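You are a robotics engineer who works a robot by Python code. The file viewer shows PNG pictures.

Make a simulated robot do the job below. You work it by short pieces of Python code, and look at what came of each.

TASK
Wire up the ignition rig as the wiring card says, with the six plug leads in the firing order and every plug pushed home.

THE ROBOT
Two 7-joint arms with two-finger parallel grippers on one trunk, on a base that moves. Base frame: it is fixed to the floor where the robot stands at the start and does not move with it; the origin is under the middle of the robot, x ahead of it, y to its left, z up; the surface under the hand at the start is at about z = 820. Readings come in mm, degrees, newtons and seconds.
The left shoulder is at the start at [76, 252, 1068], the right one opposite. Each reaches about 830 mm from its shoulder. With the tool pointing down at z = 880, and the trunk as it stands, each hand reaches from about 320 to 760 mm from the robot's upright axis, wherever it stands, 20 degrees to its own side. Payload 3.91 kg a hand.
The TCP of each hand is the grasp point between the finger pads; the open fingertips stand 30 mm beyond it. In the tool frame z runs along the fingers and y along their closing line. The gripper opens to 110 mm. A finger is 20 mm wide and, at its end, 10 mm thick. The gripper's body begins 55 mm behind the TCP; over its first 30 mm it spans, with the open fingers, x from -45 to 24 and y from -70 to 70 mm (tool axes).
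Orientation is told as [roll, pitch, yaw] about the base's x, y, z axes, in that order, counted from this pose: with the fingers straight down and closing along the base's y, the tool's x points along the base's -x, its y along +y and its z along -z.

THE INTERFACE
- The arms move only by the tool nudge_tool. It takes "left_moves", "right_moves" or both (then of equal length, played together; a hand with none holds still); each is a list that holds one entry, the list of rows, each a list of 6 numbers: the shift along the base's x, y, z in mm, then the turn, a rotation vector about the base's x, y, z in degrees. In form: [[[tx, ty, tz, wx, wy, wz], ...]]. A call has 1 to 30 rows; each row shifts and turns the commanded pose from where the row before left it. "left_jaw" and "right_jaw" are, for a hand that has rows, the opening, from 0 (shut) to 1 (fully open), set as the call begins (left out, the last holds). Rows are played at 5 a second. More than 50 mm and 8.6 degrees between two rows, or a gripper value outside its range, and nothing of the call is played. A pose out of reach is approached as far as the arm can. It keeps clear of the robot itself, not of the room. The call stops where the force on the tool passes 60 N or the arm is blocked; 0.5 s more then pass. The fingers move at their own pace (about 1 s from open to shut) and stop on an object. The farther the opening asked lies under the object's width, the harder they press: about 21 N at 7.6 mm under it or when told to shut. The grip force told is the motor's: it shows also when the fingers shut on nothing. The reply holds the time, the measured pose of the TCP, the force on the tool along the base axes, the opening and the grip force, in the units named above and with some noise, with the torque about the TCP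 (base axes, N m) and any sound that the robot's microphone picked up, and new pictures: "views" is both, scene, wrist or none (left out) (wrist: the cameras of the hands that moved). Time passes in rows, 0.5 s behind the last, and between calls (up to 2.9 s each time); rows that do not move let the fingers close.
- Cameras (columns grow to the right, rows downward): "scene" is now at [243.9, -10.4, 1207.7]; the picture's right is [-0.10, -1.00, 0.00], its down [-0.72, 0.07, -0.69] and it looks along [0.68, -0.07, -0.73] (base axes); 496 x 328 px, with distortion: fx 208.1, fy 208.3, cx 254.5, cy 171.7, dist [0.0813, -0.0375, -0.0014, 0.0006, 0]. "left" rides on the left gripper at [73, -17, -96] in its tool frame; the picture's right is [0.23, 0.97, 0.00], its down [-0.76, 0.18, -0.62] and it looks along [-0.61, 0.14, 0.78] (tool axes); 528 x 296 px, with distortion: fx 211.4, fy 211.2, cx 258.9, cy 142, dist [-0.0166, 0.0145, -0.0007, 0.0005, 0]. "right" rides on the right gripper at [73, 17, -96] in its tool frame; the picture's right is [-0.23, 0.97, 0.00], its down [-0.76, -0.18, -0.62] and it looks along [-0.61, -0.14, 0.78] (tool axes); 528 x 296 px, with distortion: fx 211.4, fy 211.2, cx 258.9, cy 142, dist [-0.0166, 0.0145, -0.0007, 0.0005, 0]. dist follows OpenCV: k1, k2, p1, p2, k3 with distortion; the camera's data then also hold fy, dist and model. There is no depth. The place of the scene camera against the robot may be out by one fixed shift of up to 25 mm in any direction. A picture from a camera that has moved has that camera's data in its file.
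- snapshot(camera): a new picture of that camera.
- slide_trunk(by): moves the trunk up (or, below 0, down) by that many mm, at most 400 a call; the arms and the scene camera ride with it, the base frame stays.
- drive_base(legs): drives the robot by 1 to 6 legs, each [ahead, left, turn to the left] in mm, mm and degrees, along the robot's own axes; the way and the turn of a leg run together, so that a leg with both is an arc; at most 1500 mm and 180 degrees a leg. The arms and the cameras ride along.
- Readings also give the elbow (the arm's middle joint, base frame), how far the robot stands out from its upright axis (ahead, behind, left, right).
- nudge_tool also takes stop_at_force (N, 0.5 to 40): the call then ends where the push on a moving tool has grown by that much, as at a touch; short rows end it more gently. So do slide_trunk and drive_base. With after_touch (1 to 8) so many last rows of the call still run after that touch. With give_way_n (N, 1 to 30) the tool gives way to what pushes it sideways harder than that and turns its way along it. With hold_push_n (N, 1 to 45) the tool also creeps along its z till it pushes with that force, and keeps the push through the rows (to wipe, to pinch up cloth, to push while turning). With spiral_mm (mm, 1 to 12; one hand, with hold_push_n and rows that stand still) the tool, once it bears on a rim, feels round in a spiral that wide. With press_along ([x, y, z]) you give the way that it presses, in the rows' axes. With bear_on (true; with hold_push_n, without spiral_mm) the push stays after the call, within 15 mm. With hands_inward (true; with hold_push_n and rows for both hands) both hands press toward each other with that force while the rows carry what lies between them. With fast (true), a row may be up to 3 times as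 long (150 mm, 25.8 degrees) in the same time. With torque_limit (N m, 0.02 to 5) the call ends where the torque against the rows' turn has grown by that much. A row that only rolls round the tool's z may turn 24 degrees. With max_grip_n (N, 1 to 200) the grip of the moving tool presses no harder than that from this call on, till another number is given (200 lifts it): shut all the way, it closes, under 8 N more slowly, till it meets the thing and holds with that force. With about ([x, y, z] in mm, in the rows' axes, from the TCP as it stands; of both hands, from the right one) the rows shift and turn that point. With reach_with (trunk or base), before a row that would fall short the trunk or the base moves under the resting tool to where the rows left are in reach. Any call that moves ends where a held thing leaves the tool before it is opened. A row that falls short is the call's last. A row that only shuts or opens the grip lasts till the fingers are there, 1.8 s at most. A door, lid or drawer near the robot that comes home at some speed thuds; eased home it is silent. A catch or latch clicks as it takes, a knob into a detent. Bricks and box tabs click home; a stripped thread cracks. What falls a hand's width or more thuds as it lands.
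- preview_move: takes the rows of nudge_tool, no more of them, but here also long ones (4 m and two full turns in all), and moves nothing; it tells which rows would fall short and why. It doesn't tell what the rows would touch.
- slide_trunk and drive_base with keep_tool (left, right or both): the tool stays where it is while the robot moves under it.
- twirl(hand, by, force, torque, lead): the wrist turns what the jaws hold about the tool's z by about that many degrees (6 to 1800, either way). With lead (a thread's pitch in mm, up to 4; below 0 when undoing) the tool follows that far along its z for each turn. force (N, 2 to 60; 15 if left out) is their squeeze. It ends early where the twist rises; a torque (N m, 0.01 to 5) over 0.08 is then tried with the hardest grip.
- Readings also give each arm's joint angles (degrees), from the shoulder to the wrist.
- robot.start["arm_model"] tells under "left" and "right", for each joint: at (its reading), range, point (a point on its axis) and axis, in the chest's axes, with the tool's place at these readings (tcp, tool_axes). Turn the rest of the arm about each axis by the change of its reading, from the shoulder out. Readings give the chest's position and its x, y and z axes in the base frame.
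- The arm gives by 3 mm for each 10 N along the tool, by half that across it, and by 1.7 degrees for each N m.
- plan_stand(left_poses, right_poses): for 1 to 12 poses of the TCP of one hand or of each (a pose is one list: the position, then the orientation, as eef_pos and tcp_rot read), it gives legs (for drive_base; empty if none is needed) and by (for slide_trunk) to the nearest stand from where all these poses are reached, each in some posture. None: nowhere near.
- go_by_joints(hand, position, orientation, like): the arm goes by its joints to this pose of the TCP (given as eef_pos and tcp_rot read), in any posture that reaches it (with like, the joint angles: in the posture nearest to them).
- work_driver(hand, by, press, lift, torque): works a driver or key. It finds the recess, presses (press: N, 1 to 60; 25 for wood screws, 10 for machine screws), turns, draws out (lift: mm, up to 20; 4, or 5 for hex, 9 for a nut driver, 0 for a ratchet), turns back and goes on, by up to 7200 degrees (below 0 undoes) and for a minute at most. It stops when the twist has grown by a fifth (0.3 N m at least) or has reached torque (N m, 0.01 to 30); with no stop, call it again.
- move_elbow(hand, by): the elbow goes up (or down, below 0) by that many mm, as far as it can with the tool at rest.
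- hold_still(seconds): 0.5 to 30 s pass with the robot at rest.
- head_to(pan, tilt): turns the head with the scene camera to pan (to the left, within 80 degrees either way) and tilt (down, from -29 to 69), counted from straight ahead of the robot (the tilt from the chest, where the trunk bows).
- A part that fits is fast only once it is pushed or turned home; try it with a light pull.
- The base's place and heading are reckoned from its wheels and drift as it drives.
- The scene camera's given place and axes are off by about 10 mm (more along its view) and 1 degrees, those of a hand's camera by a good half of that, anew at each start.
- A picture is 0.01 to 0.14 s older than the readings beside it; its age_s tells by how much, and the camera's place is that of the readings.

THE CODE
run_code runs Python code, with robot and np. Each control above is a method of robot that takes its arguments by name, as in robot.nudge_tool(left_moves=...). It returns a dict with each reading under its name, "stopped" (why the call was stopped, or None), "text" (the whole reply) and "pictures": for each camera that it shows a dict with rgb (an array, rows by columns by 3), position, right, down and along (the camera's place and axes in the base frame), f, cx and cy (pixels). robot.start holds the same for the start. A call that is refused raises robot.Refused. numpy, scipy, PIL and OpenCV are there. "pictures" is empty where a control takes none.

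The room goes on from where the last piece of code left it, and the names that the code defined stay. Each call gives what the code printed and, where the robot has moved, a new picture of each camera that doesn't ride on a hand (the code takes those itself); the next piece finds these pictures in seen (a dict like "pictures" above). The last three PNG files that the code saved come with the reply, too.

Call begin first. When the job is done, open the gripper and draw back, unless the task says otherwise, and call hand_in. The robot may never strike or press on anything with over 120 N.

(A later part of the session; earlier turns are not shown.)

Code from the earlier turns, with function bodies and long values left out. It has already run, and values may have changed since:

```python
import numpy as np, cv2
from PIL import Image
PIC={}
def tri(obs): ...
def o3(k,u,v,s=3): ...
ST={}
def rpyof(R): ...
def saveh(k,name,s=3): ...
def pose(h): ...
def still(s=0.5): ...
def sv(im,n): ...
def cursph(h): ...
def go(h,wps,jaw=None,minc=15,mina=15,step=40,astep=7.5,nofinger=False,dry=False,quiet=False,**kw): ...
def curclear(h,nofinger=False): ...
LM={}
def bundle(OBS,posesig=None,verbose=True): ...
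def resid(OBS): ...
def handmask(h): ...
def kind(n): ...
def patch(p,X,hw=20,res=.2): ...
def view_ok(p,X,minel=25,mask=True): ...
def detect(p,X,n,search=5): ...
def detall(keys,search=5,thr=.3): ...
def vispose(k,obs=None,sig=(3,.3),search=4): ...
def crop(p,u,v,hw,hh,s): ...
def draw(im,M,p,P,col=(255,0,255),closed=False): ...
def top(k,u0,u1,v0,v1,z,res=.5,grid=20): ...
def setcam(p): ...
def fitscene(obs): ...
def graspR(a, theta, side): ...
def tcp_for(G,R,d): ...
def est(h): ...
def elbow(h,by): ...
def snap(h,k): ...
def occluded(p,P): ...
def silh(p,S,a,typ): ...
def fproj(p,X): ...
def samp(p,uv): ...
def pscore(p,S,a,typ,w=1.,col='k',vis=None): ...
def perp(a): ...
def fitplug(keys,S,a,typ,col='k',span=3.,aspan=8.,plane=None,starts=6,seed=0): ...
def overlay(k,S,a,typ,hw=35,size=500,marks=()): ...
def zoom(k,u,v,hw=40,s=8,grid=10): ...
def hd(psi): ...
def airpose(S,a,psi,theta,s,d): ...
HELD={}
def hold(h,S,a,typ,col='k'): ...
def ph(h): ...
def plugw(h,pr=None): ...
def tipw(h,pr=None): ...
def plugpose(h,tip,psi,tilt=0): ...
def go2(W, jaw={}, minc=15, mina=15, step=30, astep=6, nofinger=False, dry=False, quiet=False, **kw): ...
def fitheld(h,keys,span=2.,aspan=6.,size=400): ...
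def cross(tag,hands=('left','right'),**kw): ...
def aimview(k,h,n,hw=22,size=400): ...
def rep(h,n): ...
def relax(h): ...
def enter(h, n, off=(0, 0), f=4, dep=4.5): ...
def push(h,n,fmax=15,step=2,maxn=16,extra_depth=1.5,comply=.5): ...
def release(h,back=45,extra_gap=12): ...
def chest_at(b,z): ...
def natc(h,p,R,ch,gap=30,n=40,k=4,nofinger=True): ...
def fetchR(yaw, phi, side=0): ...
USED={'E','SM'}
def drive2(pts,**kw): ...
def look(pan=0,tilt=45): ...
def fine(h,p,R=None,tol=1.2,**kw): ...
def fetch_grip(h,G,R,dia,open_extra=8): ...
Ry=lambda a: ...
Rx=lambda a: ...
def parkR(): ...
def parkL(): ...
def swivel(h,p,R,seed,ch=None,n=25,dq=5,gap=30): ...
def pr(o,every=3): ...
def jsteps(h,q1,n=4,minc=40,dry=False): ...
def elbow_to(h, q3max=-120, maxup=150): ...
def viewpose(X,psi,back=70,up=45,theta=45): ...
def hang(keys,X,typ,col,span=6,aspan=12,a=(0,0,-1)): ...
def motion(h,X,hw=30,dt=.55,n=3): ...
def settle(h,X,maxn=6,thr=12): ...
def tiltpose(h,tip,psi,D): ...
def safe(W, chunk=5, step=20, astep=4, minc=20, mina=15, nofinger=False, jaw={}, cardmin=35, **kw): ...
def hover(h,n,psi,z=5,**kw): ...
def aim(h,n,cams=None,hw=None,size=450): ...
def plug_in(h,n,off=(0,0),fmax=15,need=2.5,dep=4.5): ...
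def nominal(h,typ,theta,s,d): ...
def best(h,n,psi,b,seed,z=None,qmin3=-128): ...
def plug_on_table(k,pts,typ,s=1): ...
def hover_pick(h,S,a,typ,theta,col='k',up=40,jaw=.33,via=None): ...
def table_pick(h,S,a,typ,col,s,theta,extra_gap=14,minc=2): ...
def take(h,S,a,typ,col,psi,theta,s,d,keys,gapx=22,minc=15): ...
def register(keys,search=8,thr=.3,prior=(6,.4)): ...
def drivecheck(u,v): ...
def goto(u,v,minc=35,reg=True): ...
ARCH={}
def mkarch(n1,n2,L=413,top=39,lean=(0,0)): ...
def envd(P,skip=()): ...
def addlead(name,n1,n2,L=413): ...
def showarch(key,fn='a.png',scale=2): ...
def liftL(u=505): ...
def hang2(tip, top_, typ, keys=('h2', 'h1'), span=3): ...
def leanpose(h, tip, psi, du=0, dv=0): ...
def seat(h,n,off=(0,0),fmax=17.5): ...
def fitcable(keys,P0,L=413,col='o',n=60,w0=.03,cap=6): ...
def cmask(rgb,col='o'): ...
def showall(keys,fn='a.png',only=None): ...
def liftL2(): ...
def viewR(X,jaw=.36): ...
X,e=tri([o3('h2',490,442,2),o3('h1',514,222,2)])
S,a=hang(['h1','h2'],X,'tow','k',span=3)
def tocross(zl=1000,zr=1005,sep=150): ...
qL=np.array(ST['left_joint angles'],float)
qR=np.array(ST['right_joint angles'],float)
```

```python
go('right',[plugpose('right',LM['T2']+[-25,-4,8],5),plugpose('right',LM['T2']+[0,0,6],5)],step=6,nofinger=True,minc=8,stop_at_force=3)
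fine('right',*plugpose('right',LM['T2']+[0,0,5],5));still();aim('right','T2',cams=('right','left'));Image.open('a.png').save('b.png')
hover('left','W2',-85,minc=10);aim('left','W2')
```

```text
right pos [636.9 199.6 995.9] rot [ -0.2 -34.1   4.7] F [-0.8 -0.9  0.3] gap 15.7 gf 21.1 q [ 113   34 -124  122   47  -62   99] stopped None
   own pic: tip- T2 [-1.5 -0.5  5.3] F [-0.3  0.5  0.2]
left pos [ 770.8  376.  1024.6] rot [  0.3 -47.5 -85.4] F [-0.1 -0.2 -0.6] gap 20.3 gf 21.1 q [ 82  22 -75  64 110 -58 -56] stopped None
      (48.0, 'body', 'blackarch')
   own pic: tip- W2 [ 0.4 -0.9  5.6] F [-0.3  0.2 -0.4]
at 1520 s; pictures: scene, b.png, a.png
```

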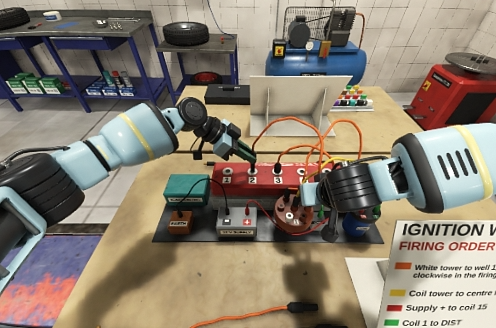

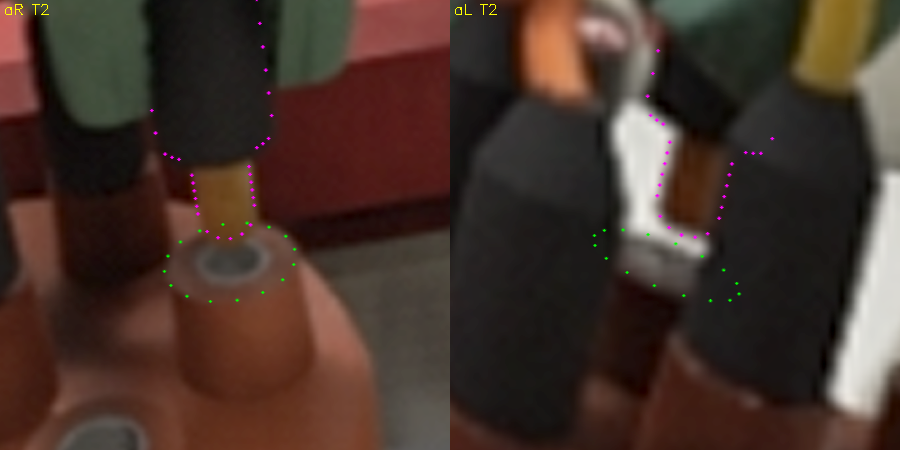

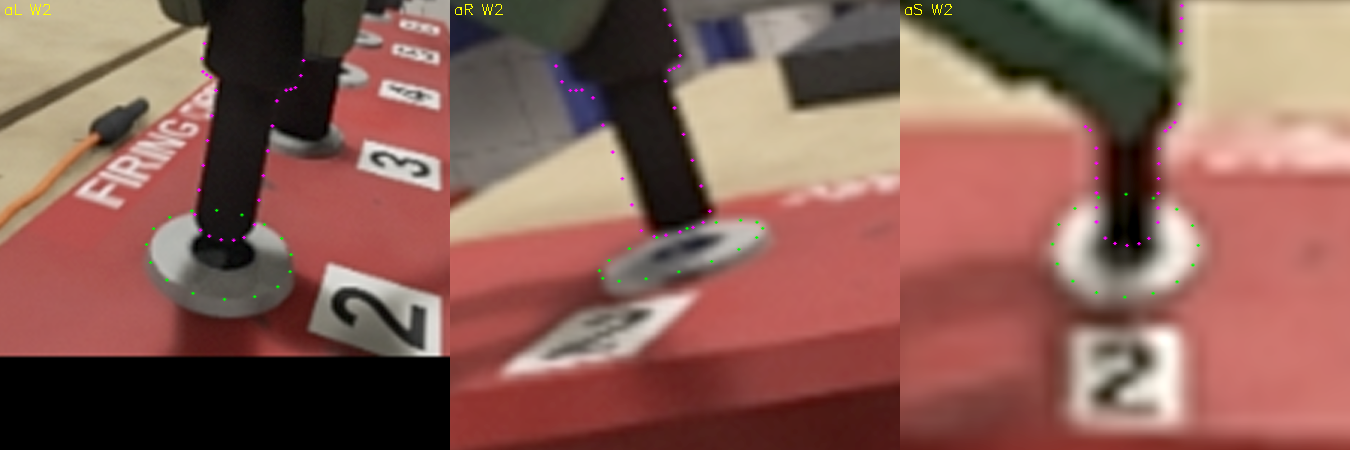

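```python
ok=seat('left','W2',(-.2,.2));aim('left','W2',cams=('left','right'));Image.open('a.png').save('b.png')
if ok:
    relax('left');USED.add('W2')
    ok=seat('right','T2',(.2,.2));aim('right','T2',cams=('right','left'))
    if ok:relax('right');USED.add('T2')
```

```text
tip- W2 [-1.2 -0.5  2.2] F [-0.4 -0.4 -0.5] gap 20.3
   tip- W2 [-0.8 -0.5 -5.5] F [-0.2  0.6  0.3] gap 20.3
   tip- W2 [-0.8  0.5 -7.5] F [1.6 0.7 1.2] gap 20.3
   tip- W2 [ -0.3   0.1 -11.6] F [ 1.8 -0.1  1. ] gap 20.3
   tip- W2 [ -0.8  -0.2 -12.9] F [ 1.8 -0.5  3.2] gap 20.3
   tip- W2 [ -0.5   0.3 -13.5] F [0.1 0.9 6.1] gap 20.3
   tip- W2 [ -0.8  -0.2 -16.9] F [1.3 1.2 3.3] gap 20.3
   tip- W2 [ -0.5   0.3 -19.8] F [0.4 1.1 6.2] gap 20.3
   tip- W2 [ -0.9  -0.4 -20.2] F [0.8 1.5 7.6] gap 20.3
   tip- W2 [ -0.7  -0.1 -20.5] F [1.9 0.4 8.9] gap 20.3
   tip- W2 [ -0.7   0.7 -22. ] F [ 0.7  1.6 12.9] gap 20.4
   tip- W2 [ -0.7   0.3 -22.4] F [-0.7  1.5 13.7] gap 20.4
   tip- W2 [ -0.3   0.4 -25.7] F [-0.5 -0.2 10.7] gap 20.4
   tip- W2 [ -0.9  -0.2 -26.9] F [-1.6  2.1 11.7] gap 20.4
   tip- W2 [ -0.5   0.6 -29.7] F [-0.1  0.6 10.9] gap 20.4
   tip- W2 [  0.    0.5 -31.7] F [ 1.4  0.4 12.2] gap 20.6
   tip- W2 [  0.1   0.1 -34.6] F [ 0.6  0.3 11.2] gap 20.4
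   >> heard: snap
   tip- W2 [ -0.1  -1.  -34.9] F [ 1.3 -0.1 11.3] gap 20.5
   tip- W2 [ -0.1  -0.6 -35.4] F [ 1.8  1.3 16. ] gap 20.5
   tip- W2 [ -0.2  -1.7 -35.1] F [ 0.9  1.7 19.7] gap 20.5
snap True (28.0, 'body', 'blackarch')
   own pic: tip- W2 [  0.1  -1.7 -34.9] F [ 0.9  1.7 19.7]
   relaxed F [ 1.  -1.4  5.4]
   tip- T2 [-0.9  0.6  2.7] F [ 0.5 -0.6 -0.5] gap 15.7
   >> stopped in row 8 (right hand): the force on the tool changed by as much as was asked; the commanded pose now lies on the row's line, as far along as the tool got
   tip- T2 [-0.2 -0.2 -2.7] F [-1.2 -0.2 -1. ] gap 15.7
   tip- T2 [-0.2 -0.4 -2.7] F [-0.9  0.1  2. ] gap 15.7
   tip- T2 [-0.2 -0.3 -3.6] F [-1.  -3.2  3.3] gap 15.7
   tip- T2 [-0.8 -0.5 -6.7] F [-0.4 -0.4  3.7] gap 15.7
   tip- T2 [-0.5  0.1 -9.2] F [-1.5 -1.7  7.9] gap 15.7
   tip- T2 [  0.2  -0.1 -10.4] F [-3.  -2.6 10. ] gap 15.7
   tip- T2 [ -0.4   0.4 -10.5] F [-2.5 -3.4 12.7] gap 15.7
   tip- T2 [ -0.6  -0.2 -13.6] F [-2.8 -2.3 11.6] gap 15.7
   >> heard: snap
   tip- T2 [  0.4  -0.7 -14.4] F [-1.6 -0.5 11.8] gap 15.7
   tip- T2 [  0.2   0.1 -15.5] F [-2.4 -1.3 14.1] gap 15.7
   tip- T2 [ -0.5   0.5 -15.2] F [-2.4 -3.2 19.6] gap 15.7
snap True (37.3, 'fore', 'card')
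   own pic: tip- T2 [ -0.2   0.2 -15.4] F [-2.4 -3.2 19.6]
   relaxed F [2.2 1.6 2.8]
at 1563 s; pictures: scene, b.png, a.png
```

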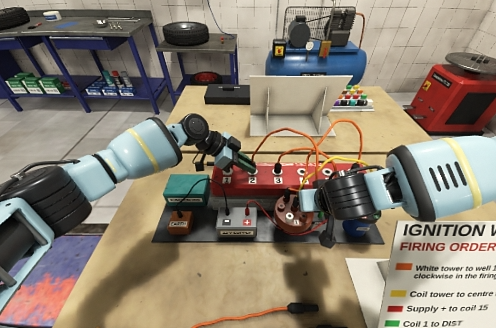

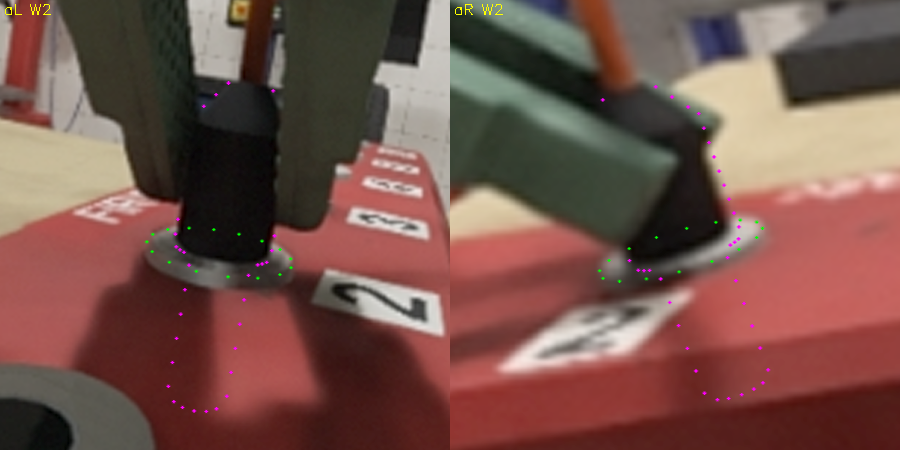

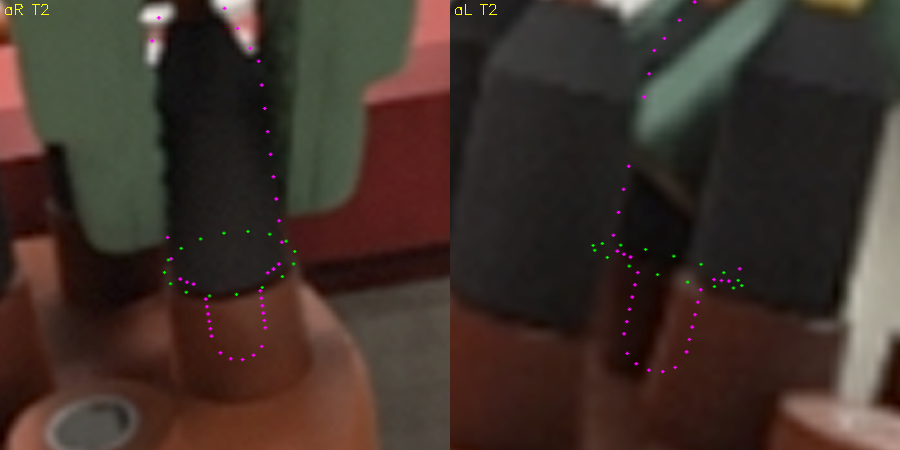

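```python
release('right',back=45,extra_gap=7);release('left',back=50,extra_gap=14)
pL,RL=pose('left');pR,RR=pose('right')
go2([{'left':(pL+[0,55,55],RL),'right':(pR+[-40,25,45],(0,-34,15))}],step=10,astep=3,stop_at_force=4,minc=10)
still();snap('left','yL');snap('right','yR');snap('scene','s');saveh('s','a.png',2);saveh('yR','b.png',2);saveh('yL','c.png',2)
```

```text
relaxed F [ 1.3 -0.3  1.8]
right pos [ 609.6  198.7 1012.3] rot [ -0.2 -34.    5.2] F [-0.7  0.6  0.1] gap 22.6 gf 0.1 q [ 115   36 -122  128   47  -66  100] stopped None
   relaxed F [-0.3  0.6  1. ]
left pos [ 766.4  415.5 1017.9] rot [  0.3 -48.2 -85.4] F [-0.1 -0.8 -0.8] gap 34.5 gf 0.0 q [ 80  28 -73  68 110 -59 -58] stopped None
left pos [ 767.4  469.9 1072.5] rot [  0.3 -48.2 -85.3] F [-0.2 -0.1  0.3] gap 34.5 gf 0.0 q [ 84  34 -71  70 114 -66 -58] stopped None
right pos [ 568.3  221.8 1057.1] rot [ -0.2 -34.1  15. ] F [ 0.7  0.1 -0.1] gap 22.6 gf 0.2 q [ 121   37 -120  137   52  -65   96] stopped None
at 1576 s; pictures: scene, a.png, b.png, c.png
```

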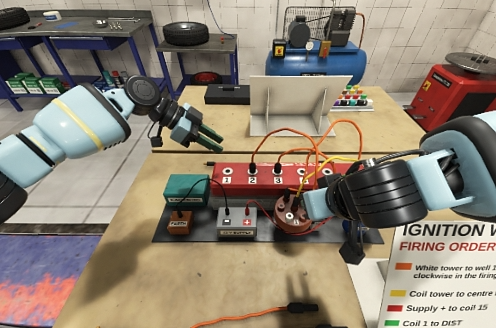

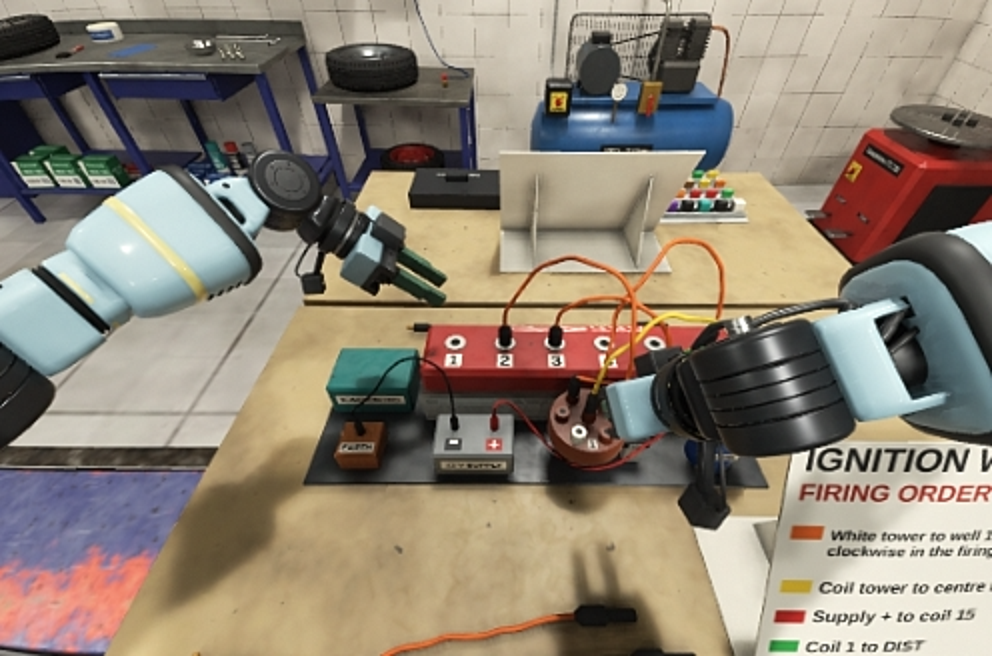

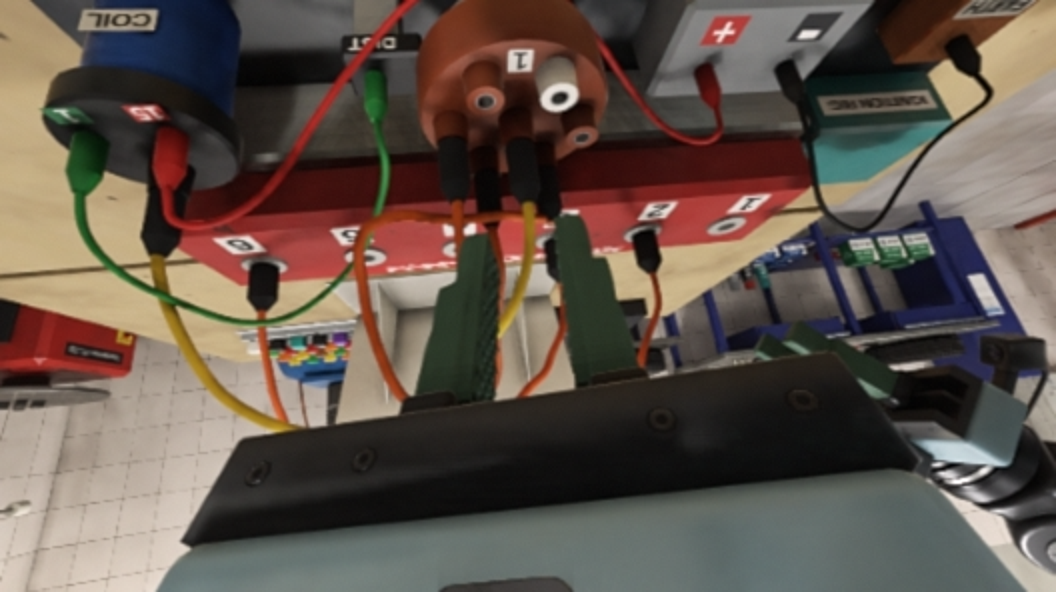

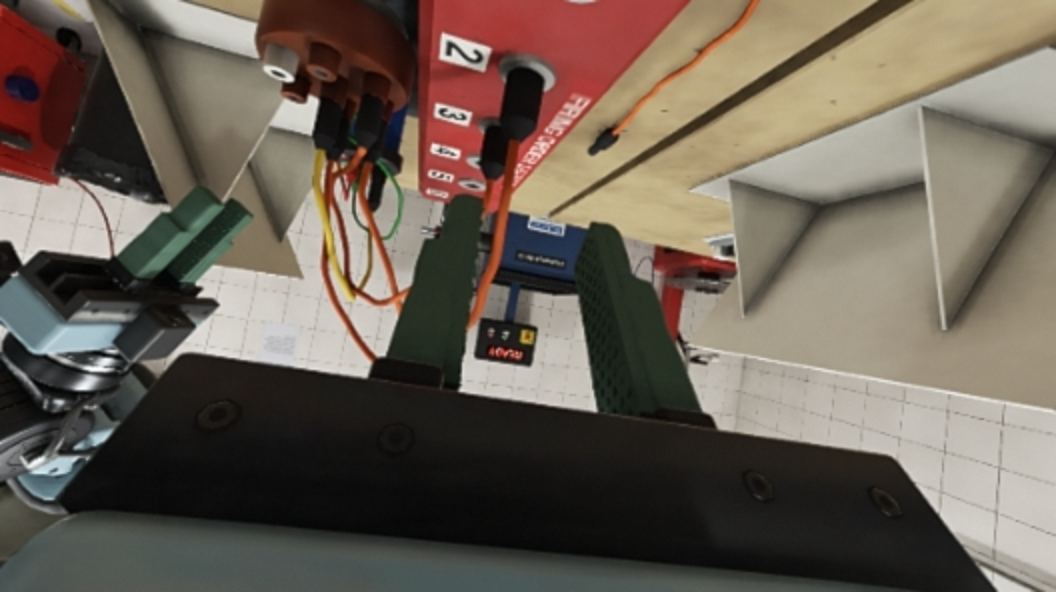

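```python
addlead('a2','T2','W2');IGN=set()
safe([{'left':((720,600,1200),(0,-45,-55)),'right':((560,245,1180),(0,-32,35))}],step=25,astep=5,chunk=8,minc=12)
safe([{'left':parkL(),'right':((625,110,1300),(0,-45,35))}],step=25,astep=5,chunk=8)
still();snap('scene','c1')
goto(110,370);PIC['c2']=PIC['s']
ARCH['a2']=fitcable(['c1','c2','yL','yR'],ARCH['a2'][np.linspace(0,49,9).astype(int)],L=425,w0=.1,cap=4);print(np.round(ARCH['a2'][::6]))
ARCH['a6']=fitcable(['c1','c2','yL','yR'],ARCH['a6'][np.linspace(0,59,10).astype(int)],L=425,w0=.15,cap=3);print(np.round(ARCH['a6'][::6]))
showall(['c1','c2','yL','yR'],only=['a2','a6']);saveh('s','b.png',2)
qR=np.array([96,37,-99,70,132,-63,-77.]);qL=np.array([76,40,-87,124,26,-64,64.])
for th in (42,50):
    nominal('right','boot',th,19,6)
    for b in [(230,170),(255,120),(255,220)]:
        best('right','W4',115,b,qR)
        for psi in (120,135):best('right','W5',psi,b,qR)
    print()
nominal('left','tow',44,19,6)
for b in [(230,170),(255,120),(255,220)]:
    for n,psi in (('T4',-10),('T4',-30),('T5',-40),('T5',-60)):best('left',n,psi,b,qL)
HELD.clear()
```

```text
left pos [ 721.2  599.9 1197. ] rot [  0.2 -45.  -55.1] F [0.2 0.3 0.4] gap 34.5 gf 0.1 q [ 96  60 -71  98 104 -63 -18] stopped None
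      (214.7, 'body', 'blackarch')
right pos [ 559.4  246.3 1180.9] rot [  0.2 -32.   34.9] F [-0.8  0.3  0.3] gap 22.6 gf 0.1 q [ 136   41 -111  132   86  -56   59] stopped None
      (149.3, 'body', 'card')
left pos [ 685.3  715.9 1252.4] rot [  0.  -49.7 -30.4] F [ 0.1 -0.2 -0.7] gap 34.5 gf 0.0 q [ 97  77 -67 107  95 -61   1] stopped None
      (284.6, 'body', 'blackarch')
right pos [ 625.5  108.4 1300.3] rot [  0.1 -44.9  35.1] F [ 0.2  0.4 -0.1] gap 22.6 gf 0.0 q [ 140   64 -104  119  101  -59   22] stopped None
      (209.5, 'cam', 'card')
  drive clear (159.3, 'finger', 'a6', 'right')
base [108.5 373.3  -0.8] None
register [0.14, 0.14, -0.73] n {'s': 4} pic corr [[0.0, -0.0, 0.0]] base [108.6 372.6  -0.6]
len 431.76025025073363
[[ 646.  201.  979.]
 [ 649.  199. 1022.]
 [ 658.  213. 1062.]
 [ 675.  226. 1097.]
 [ 697.  217. 1124.]
 [ 720.  260. 1136.]
 [ 739.  298. 1124.]
 [ 767.  311. 1095.]
 [ 777.  332. 1061.]
 [ 774.  353. 1022.]]
len 467.0910869155157
[[ 678.  220.  979.]
 [ 671.  215. 1025.]
 [ 668.  228. 1075.]
 [ 684.  213. 1109.]
 [ 707.  185. 1141.]
 [ 737.  155. 1152.]
 [ 752.  113. 1137.]
 [ 754.   81. 1104.]
 [ 770.   59. 1065.]
 [ 784.   41. 1026.]]
right W4 115 (230, 170) 29 [92, 6, -97, 42, 133, -73, -90] [ 575.  -85. 1192.] (5.9, 'fore', 'a6')
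right W5 120 (230, 170) 30 [87, 13, -82, 43, 119, -85, -95] [ 567. -131. 1171.] (-0.5, 'body', 'a6')
right W5 135 (230, 170) none
right W4 115 (255, 120) 26 [94, 3, -102, 47, 137, -66, -85] [ 601. -119. 1201.] (13.0, 'fore', 'a6')
right W5 120 (255, 120) 32 [82, 12, -73, 52, 109, -83, -85] [ 587. -172. 1148.] (-0.5, 'body', 'a6')
right W5 135 (255, 120) 23 [92, 0, -98, 29, 132, -91, -110] [ 599. -104. 1191.] (5.9, 'body', 'a6')
right W4 115 (255, 220) 28 [95, 18, -103, 60, 136, -67, -88] [ 594. -106. 1209.] (11.5, 'fore', 'a6')
right W5 120 (255, 220) 32 [86, 25, -82, 58, 120, -83, -92] [ 574. -146. 1169.] (-0.5, 'body', 'a6')
right W5 135 (255, 220) 25 [94, 15, -103, 42, 136, -90, -113] [ 597.  -91. 1203.] (5.9, 'body', 'a6')

right W4 115 (230, 170) 26 [89, 5, -94, 35, 138, -77, -96] [ 572.  -79. 1176.] (9.2, 'fore', 'a6')
right W5 120 (230, 170) 28 [88, 11, -89, 34, 134, -87, -103] [ 569. -116. 1172.] (2.1, 'body', 'a6')
right W5 135 (230, 170) none
right W4 115 (255, 120) 26 [89, 3, -94, 43, 137, -70, -90] [ 596. -121. 1175.] (15.0, 'fore', 'a6')
right W5 120 (255, 120) 31 [82, 11, -75, 46, 118, -84, -92] [ 586. -168. 1145.] (2.1, 'body', 'a6')
right W5 135 (255, 120) none
right W4 115 (255, 220) 27 [89, 18, -95, 55, 137, -72, -93] [ 589. -108. 1179.] (13.6, 'fore', 'a6')
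right W5 120 (255, 220) 30 [85, 24, -84, 52, 129, -85, -99] [ 576. -139. 1164.] (2.1, 'body', 'a6')
right W5 135 (255, 220) 16 [92, 9, -107, 27, 146, -99, -121] [ 598.  -57. 1187.] (12.7, 'body', 'a6')

left T4 -10 (230, 170) 12 [109, 15, -127, 132, 29, -81, 125] [ 574.  483. 1278.] (55.3, 'body', 'ay')
left T4 -30 (230, 170) none
left T5 -40 (230, 170) 13 [109, 45, -128, 131, 20, -43, 82] [ 499.  640. 1264.] (49.1, 'body', 'blackarch')
left T5 -60 (230, 170) 20 [107, 50, -124, 124, 46, -24, 39] [ 478.  663. 1256.] (35.3, 'body', 'blackarch')
left T4 -10 (255, 120) none
left T4 -30 (255, 120) none
left T5 -40 (255, 120) none
left T5 -60 (255, 120) 15 [109, 61, -128, 129, 52, -21, 27] [ 454.  652. 1257.] (35.3, 'body', 'blackarch')
left T4 -10 (255, 220) 15 [111, 2, -126, 129, 36, -83, 133] [ 603.  458. 1290.] (55.3, 'body', 'ay')
left T4 -30 (255, 220) 11 [108, 15, -126, 133, 22, -71, 112] [ 599.  532. 1272.] (47.0, 'body', 'ay')
left T5 -40 (255, 220) 11 [107, 35, -126, 133, 18, -52, 91] [ 559.  642. 1261.] (49.1, 'body', 'blackarch')
left T5 -60 (255, 220) 16 [108, 41, -126, 128, 29, -29, 62] [ 538.  672. 1265.] (35.3, 'body', 'blackarch')
at 1583 s; pictures: scene, a.png, b.png
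```

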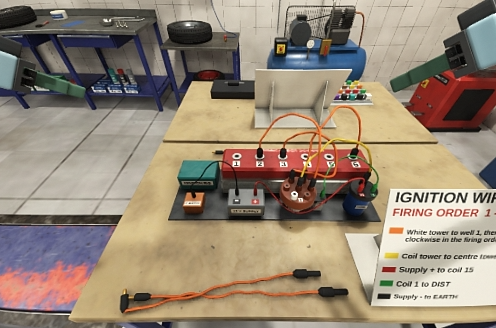

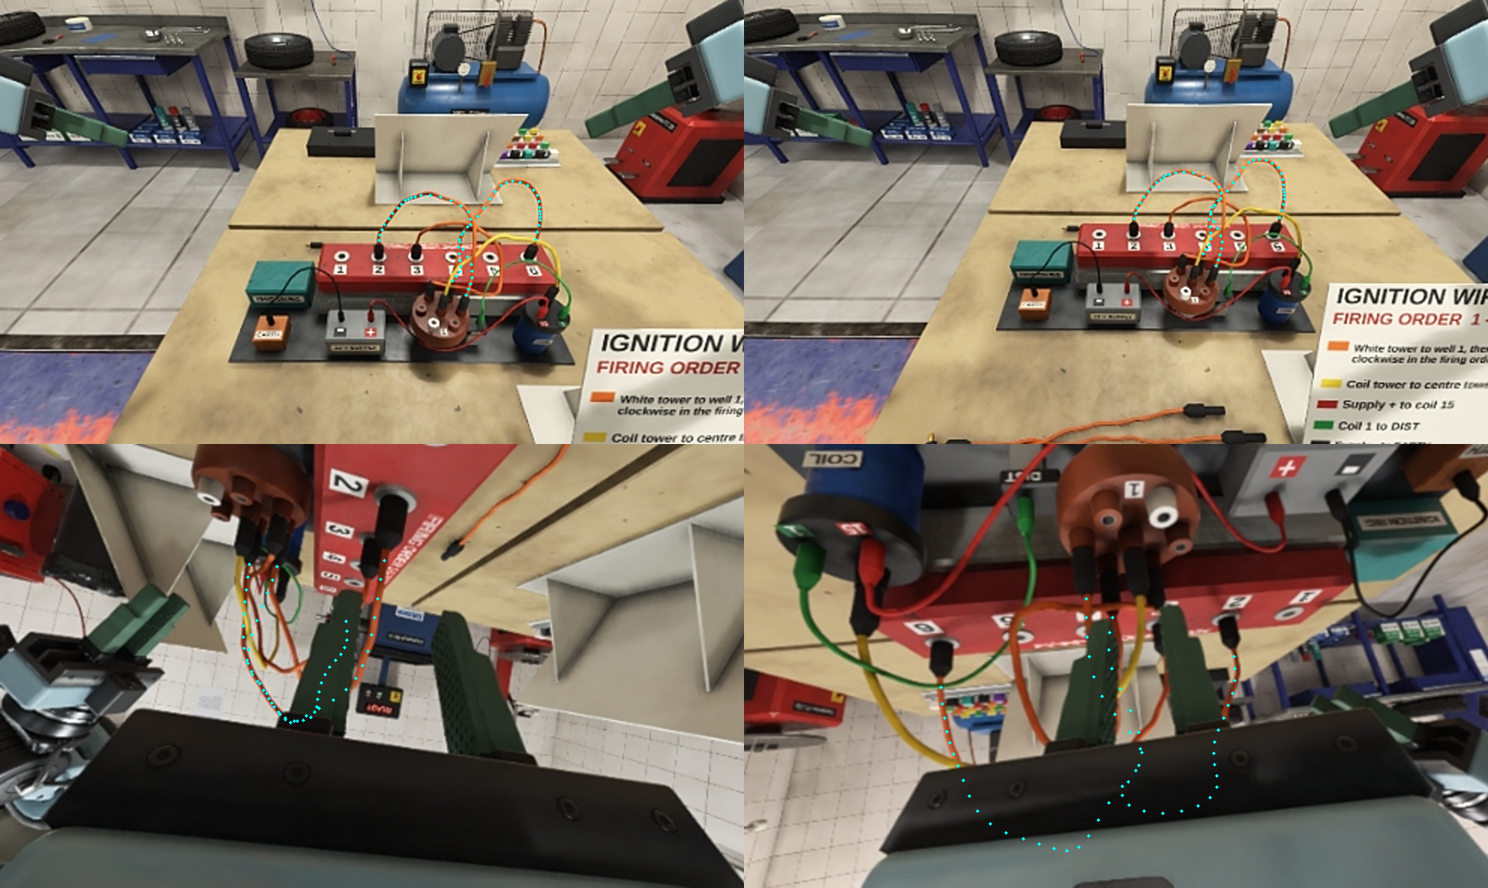

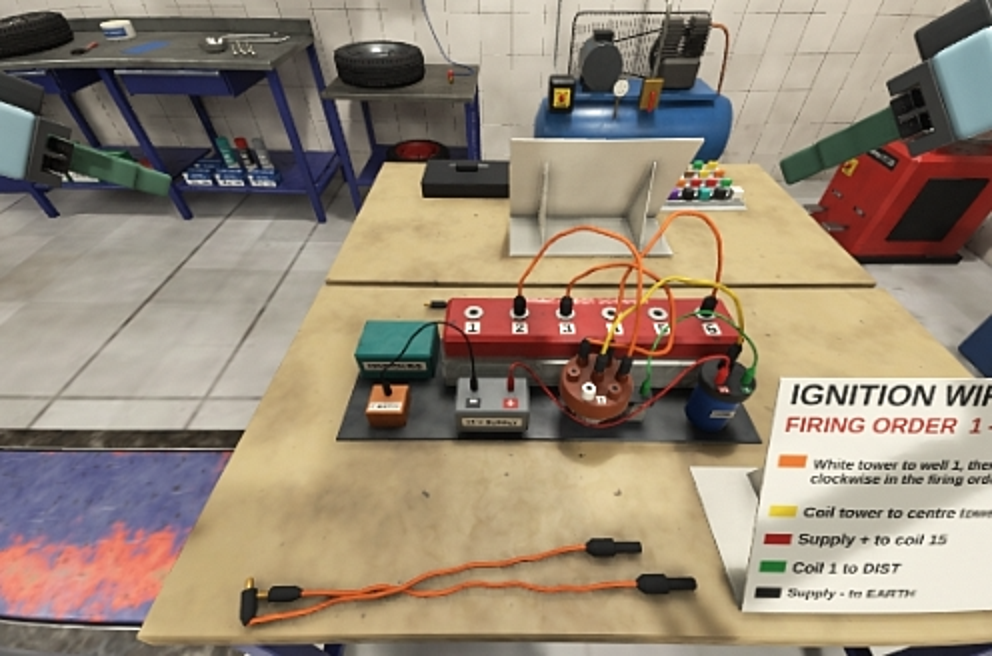

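```python
S0,a0=plug_on_table('s',[(641,547),(586,547)],'boot',2)
S0,a0=fitplug(['s'],S0,a0,'boot','k',span=4,aspan=6,plane=np.array([0,0,1.]));print(S0,np.round(a0,3).tolist())
a1=a0.copy();G=S0-18*a0;R=graspR(a1,48,[0,0,1]);p=tcp_for(G+6*a1+[0,0,40],R,0);print(p,rpyof(R))
W=[((480,230,1150),(0,-15,65)),((450,260,1030),(0,20,85)),(p+[0,0,50],R),(p,R),(p-[0,0,45],R)]
go('right',W,dry=True,nofinger=True,step=30,astep=6)
natc('right',p-[0,0,45],R,None,k=5)
```

```text
[428.6 235.5 831. ] [0.028, -1.0, -0.0]
[427.7 267.6 893.3] [ 0.  42.  91.6]
  sim right {'clear': (39.1, 'body', 'table'), 'arms': (291.8, 'wrist', 'upper'), 'err': 0.0, 'mg': 8, 'q': array([  97,  -10, -139,   92,   93,  -83,    8])}
   right 5 [77, 5, -113, 92, 68, -110, 4] elbow [ 425.  114. 1117.] (28.2, 'upper', 'card')
at 1583 s; pictures: none, as the robot has not moved
```

```python
goto(105,445)
W=[((480,300,1150),(0,-15,65)),((450,280,1030),(0,20,85)),(p+[0,0,50],R),(p,R),(p-[0,0,45],R)]
go('right',W,dry=True,nofinger=True,step=30,astep=6)
safe([{'right':w} for w in W[:-1]],jaw={'right':.36},nofinger=True,step=30,astep=6,chunk=8,minc=15)
still();snap('right','k1')
S,a=fitplug(['k1'],S0,a0,'boot','k',span=4,aspan=6,plane=np.array([0,0,1.]));print(S,np.round(a,3).tolist())
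sv(overlay('k1',S,a,'boot',size=600,hw=60),'a.png');saveh('k1','b.png',2)
```

```text
drive clear (182.7, 'finger', 'a6', 'right')
base [109.4 444.3  -0.3] None
register [0.03, -0.04, -1.06] n {'s': 4} pic corr [[-0.0, -0.0, -0.2]] base [109.3 443.5  -0.3]
  sim right {'clear': (39.1, 'body', 'table'), 'arms': (339.2, 'wrist', 'upper'), 'err': 0.0, 'mg': 7, 'q': array([  98,    2, -140,  101,   85,  -82,    9])}
right pos [426.6 266.4 892.9] rot [-0.1 42.2 91.4] F [ 0.6 -0.2 -0.3] gap 39.7 gf 0.1 q [ 100    8 -132  107   84  -91    9] stopped None
      (83.4, 'body', 'table')
[428.4 235.3 831. ] [0.029, -1.0, -0.0]
at 1592 s; pictures: scene, a.png, b.png
```

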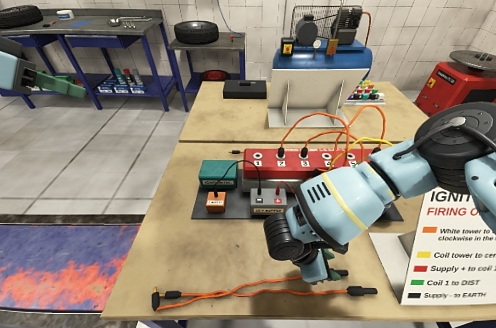

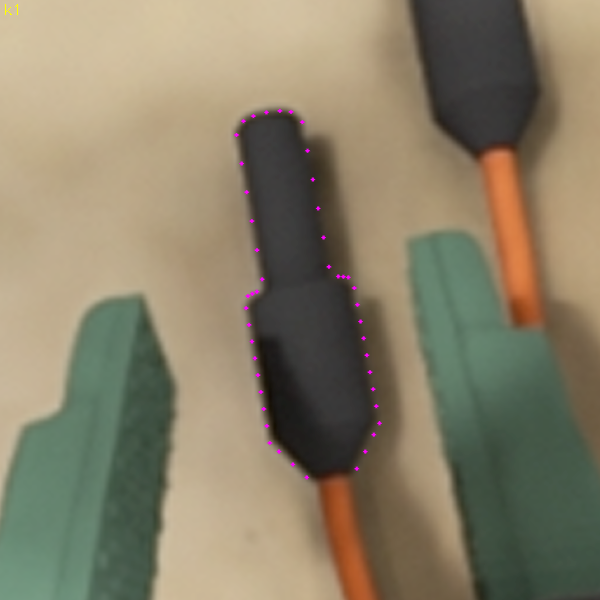

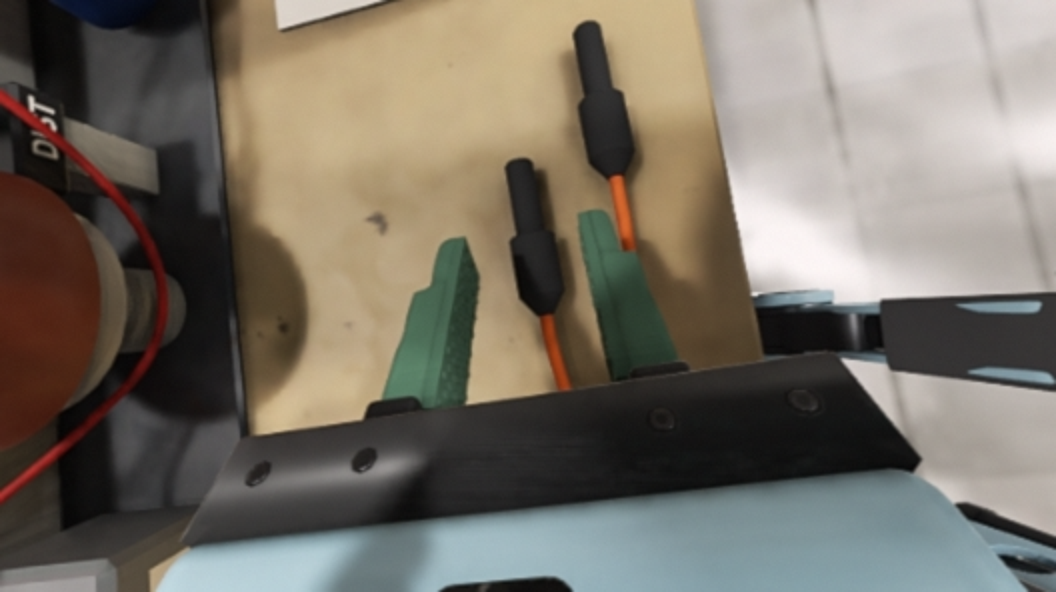

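```python
table_pick('right',S,a,'boot','k',18,48,extra_gap=13,minc=5)
safe([{'right':((450,290,940),(0,28,90))},{'right':((465,340,1060),(0,3,88))},{'right':((465,420,1160),(0,-18,87))}],step=15,astep=4,chunk=8,nofinger=True,minc=10)
snap('scene','s');saveh('s','b.png',2)
go('right',[((465,470,1250),(0,-27,87)),((490,440,1335),(0,-30,85))],step=8,astep=3)
still(2);snap('scene','s');saveh('s','a.png',2)
```

```text
>> stopped in row 7 (right hand): the force on the tool changed by as much as was asked; the commanded pose now lies on the row's line, as far along as the tool got
   at [ 0.8 -0.8 -0.1]
right pos [428.6 268.3 849.1] rot [-0.1 42.  91.5] F [-0.4  0.2  0.6] gap 20.3 gf 20.5 q [  92    8 -132  100   79  -92    8] stopped None
  held right boot S [12.9  0.  35.8] theta 48.0
right pos [ 465.1  418.3 1160.6] rot [  0.3 -17.8  86.7] F [ 0.7 -0.8  0.1] gap 20.3 gf 21.2 q [113  28 -90 114 105 -73  -1] stopped None
      (196.3, 'upper', 'card')
right pos [ 487.2  437.6 1334.2] rot [ -0.1 -29.9  85.2] F [-0.8 -0.1 -0.3] gap 20.3 gf 21.1 q [122  26 -76  98 119 -80  -6] stopped None
at 1613 s; pictures: scene, b.png, a.png
```

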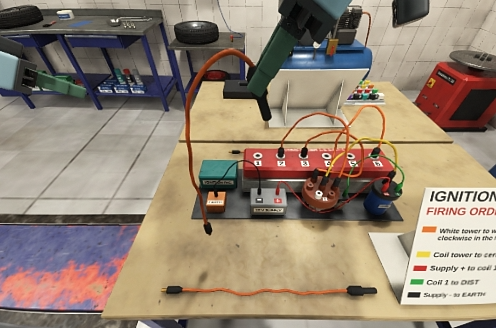

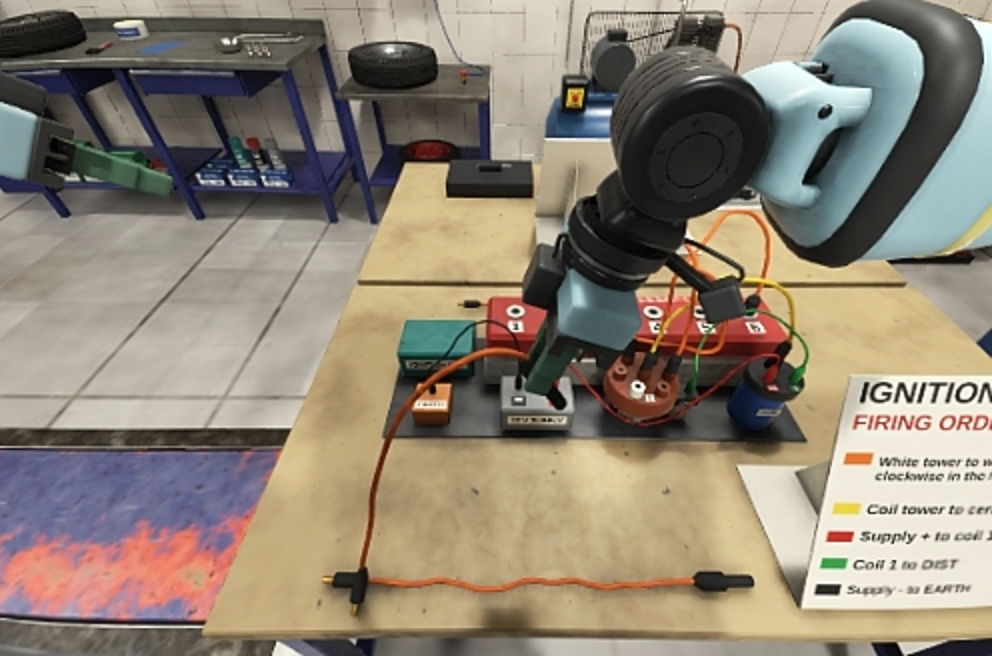

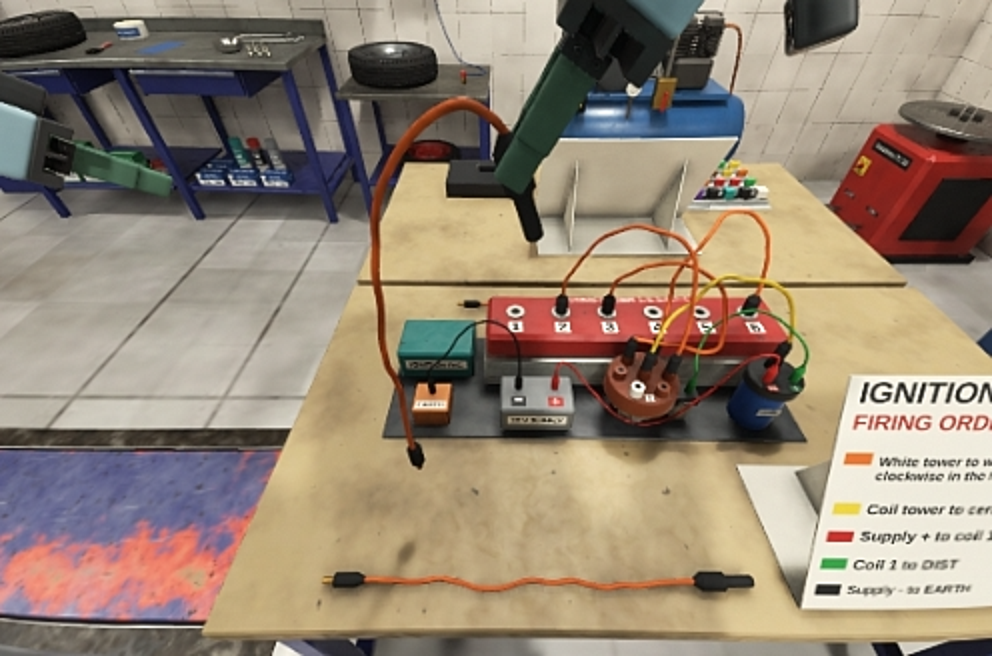

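```python
pR,RR=pose('right');go('right',[(pR+[0,-50,0],RR)],step=6,quiet=True)
def viewL(X,psi=-80,jaw=.36):
    p,R=viewpose(X,psi,theta=42)
    safe([{'left':(p+[10,70,90],R)},{'left':(p,R)}],jaw={'left':jaw},step=30,astep=6,chunk=8)
    settle('left',X)
    snap('scene','h2');snap('left','h1');saveh('h2','b.png',2);saveh('h1','c.png',2)
viewL(np.array([485,530,968.]),-88)
```

```text
left pos [ 480.6  615.  1029. ] rot [ -0.3 -41.9 -88. ] F [-0.1 -0.9 -0.3] gap 39.2 gf 0.0 q [ 76  64 -78 121 104 -53 -42] stopped None
      (133.0, 'body', 'blackarch')
  motion [8.7, 5.0] 2
at 1632 s; pictures: scene, b.png, c.png
```

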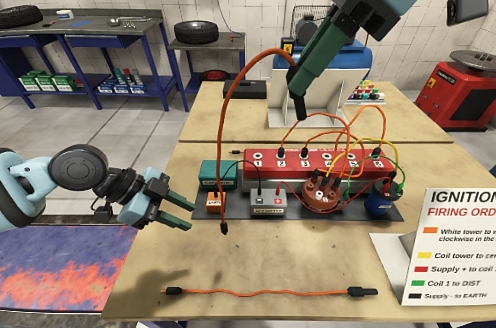

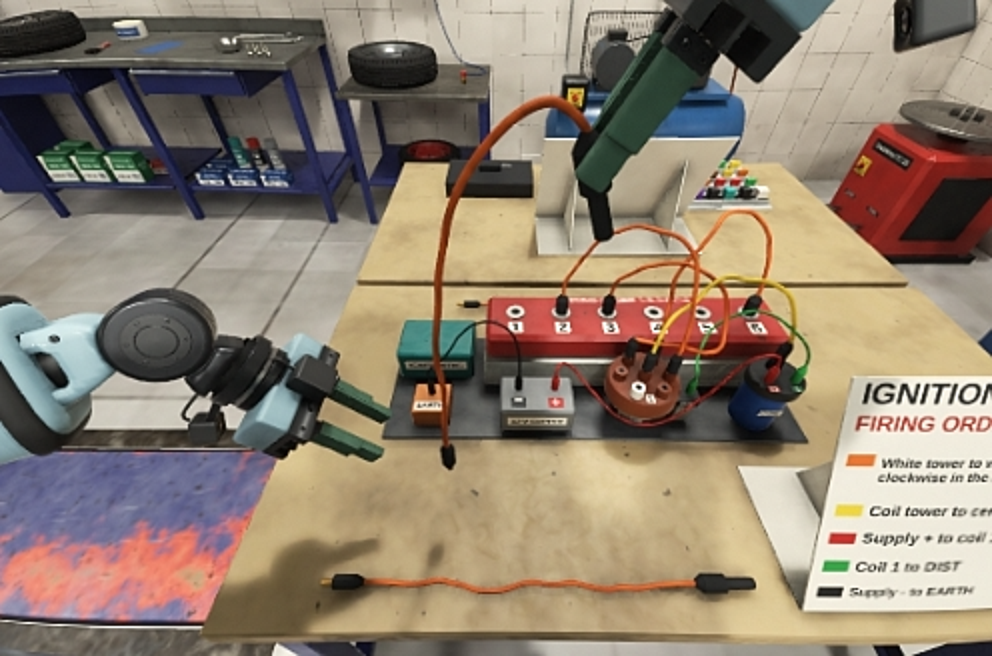

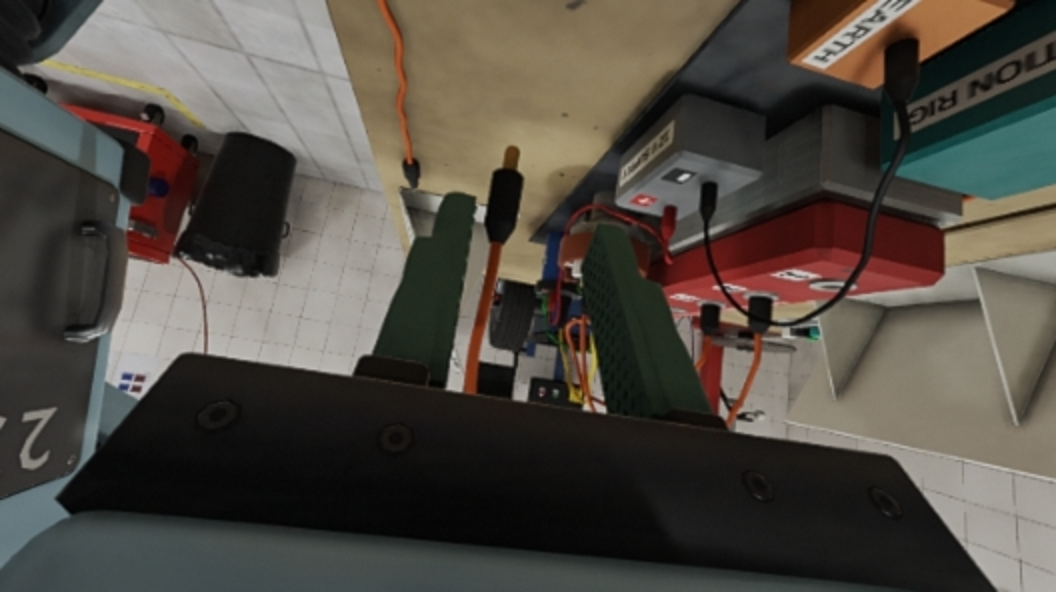

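```python
X,e=tri([o3('h2',448,455,2),o3('h1',504,198,2)]);print(X,e)
S,a=hang(['h1','h2'],X,'tow','k',span=3,aspan=6)
take('left',S,a,'tow','k',-88,42,19,7,['h1','h2'],minc=20)
def tocrossR(zl=1040,zr=1020,sep=140,vc=470):
    safe([{'right':((505,vc-110,1200),(0,-36,75)),'left':leanpose('left',(510,vc+80,975),-72,6,0)},
          {'left':leanpose('left',(530,vc+110,zl-10),-58,8,0),'right':leanpose('right',(530,vc-110,zr+10),55,8,0)}],step=15,astep=3,chunk=10)
    snap('scene','s');saveh('s','c.png',2)
    safe([{'left':leanpose('left',(530,vc+sep/2,zl),-47,8,0),'right':leanpose('right',(530,vc-sep/2,zr),45,8,0)}],step=12,astep=3,chunk=10)
    cross('x0',span=3);snap('scene','s');saveh('s','b.png',2)
tocrossR()
```

```text
[479.3 523.1 969.1] [0.7, 0.7]
  plug S [478.7 523.  955.5] a [-0.005, 0.014, -1.0]
  plug S [479.3 523.1 955.8] a [-0.004, 0.014, -1.0]
left pos [478.7 538.8 990.9] rot [ -0.1 -41.  -87.5] F [ 0.  -0.1  0.3] gap 15.7 gf 20.8 q [ 75  52 -83 119  89 -49 -27] stopped None
  held left tow S [11.8  0.  37.6] theta 41.8
left pos [ 529.6  592.9 1080.5] rot [ -8.3 -37.5 -52.7] F [-0.5 -0.2  0.4] gap 15.7 gf 21.0 q [ 85  58 -78 122  86 -56   7] stopped None
      (149.5, 'body', 'blackarch')
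right pos [ 527.4  345.7 1098.5] rot [  8.8 -43.2  49. ] F [-0.1 -0.1  0. ] gap 20.4 gf 21.1 q [ 97  51 -91 124  78 -45  24] stopped None
      (117.0, 'body', 'a2')
left pos [ 524.1  552.  1094. ] rot [ -7.4 -36.4 -42.4] F [-0.3 -0.2  0. ] gap 15.7 gf 20.8 q [ 88  51 -78 126  72 -62  33] stopped None
      (160.0, 'body', 'blackarch')
right pos [ 528.3  387.1 1090.1] rot [  8.  -42.3  39.1] F [-0.1  0.1 -0.4] gap 20.4 gf 21.4 q [ 96  42 -91 126  60 -54  49] stopped None
      (127.9, 'fore', 'card')
  held left tow S [12.  -0.  37.7] theta 41.2
  held right boot S [13.1 -0.  35.8] theta 48.1
at 1644 s; pictures: scene, c.png, a.png, b.png
```

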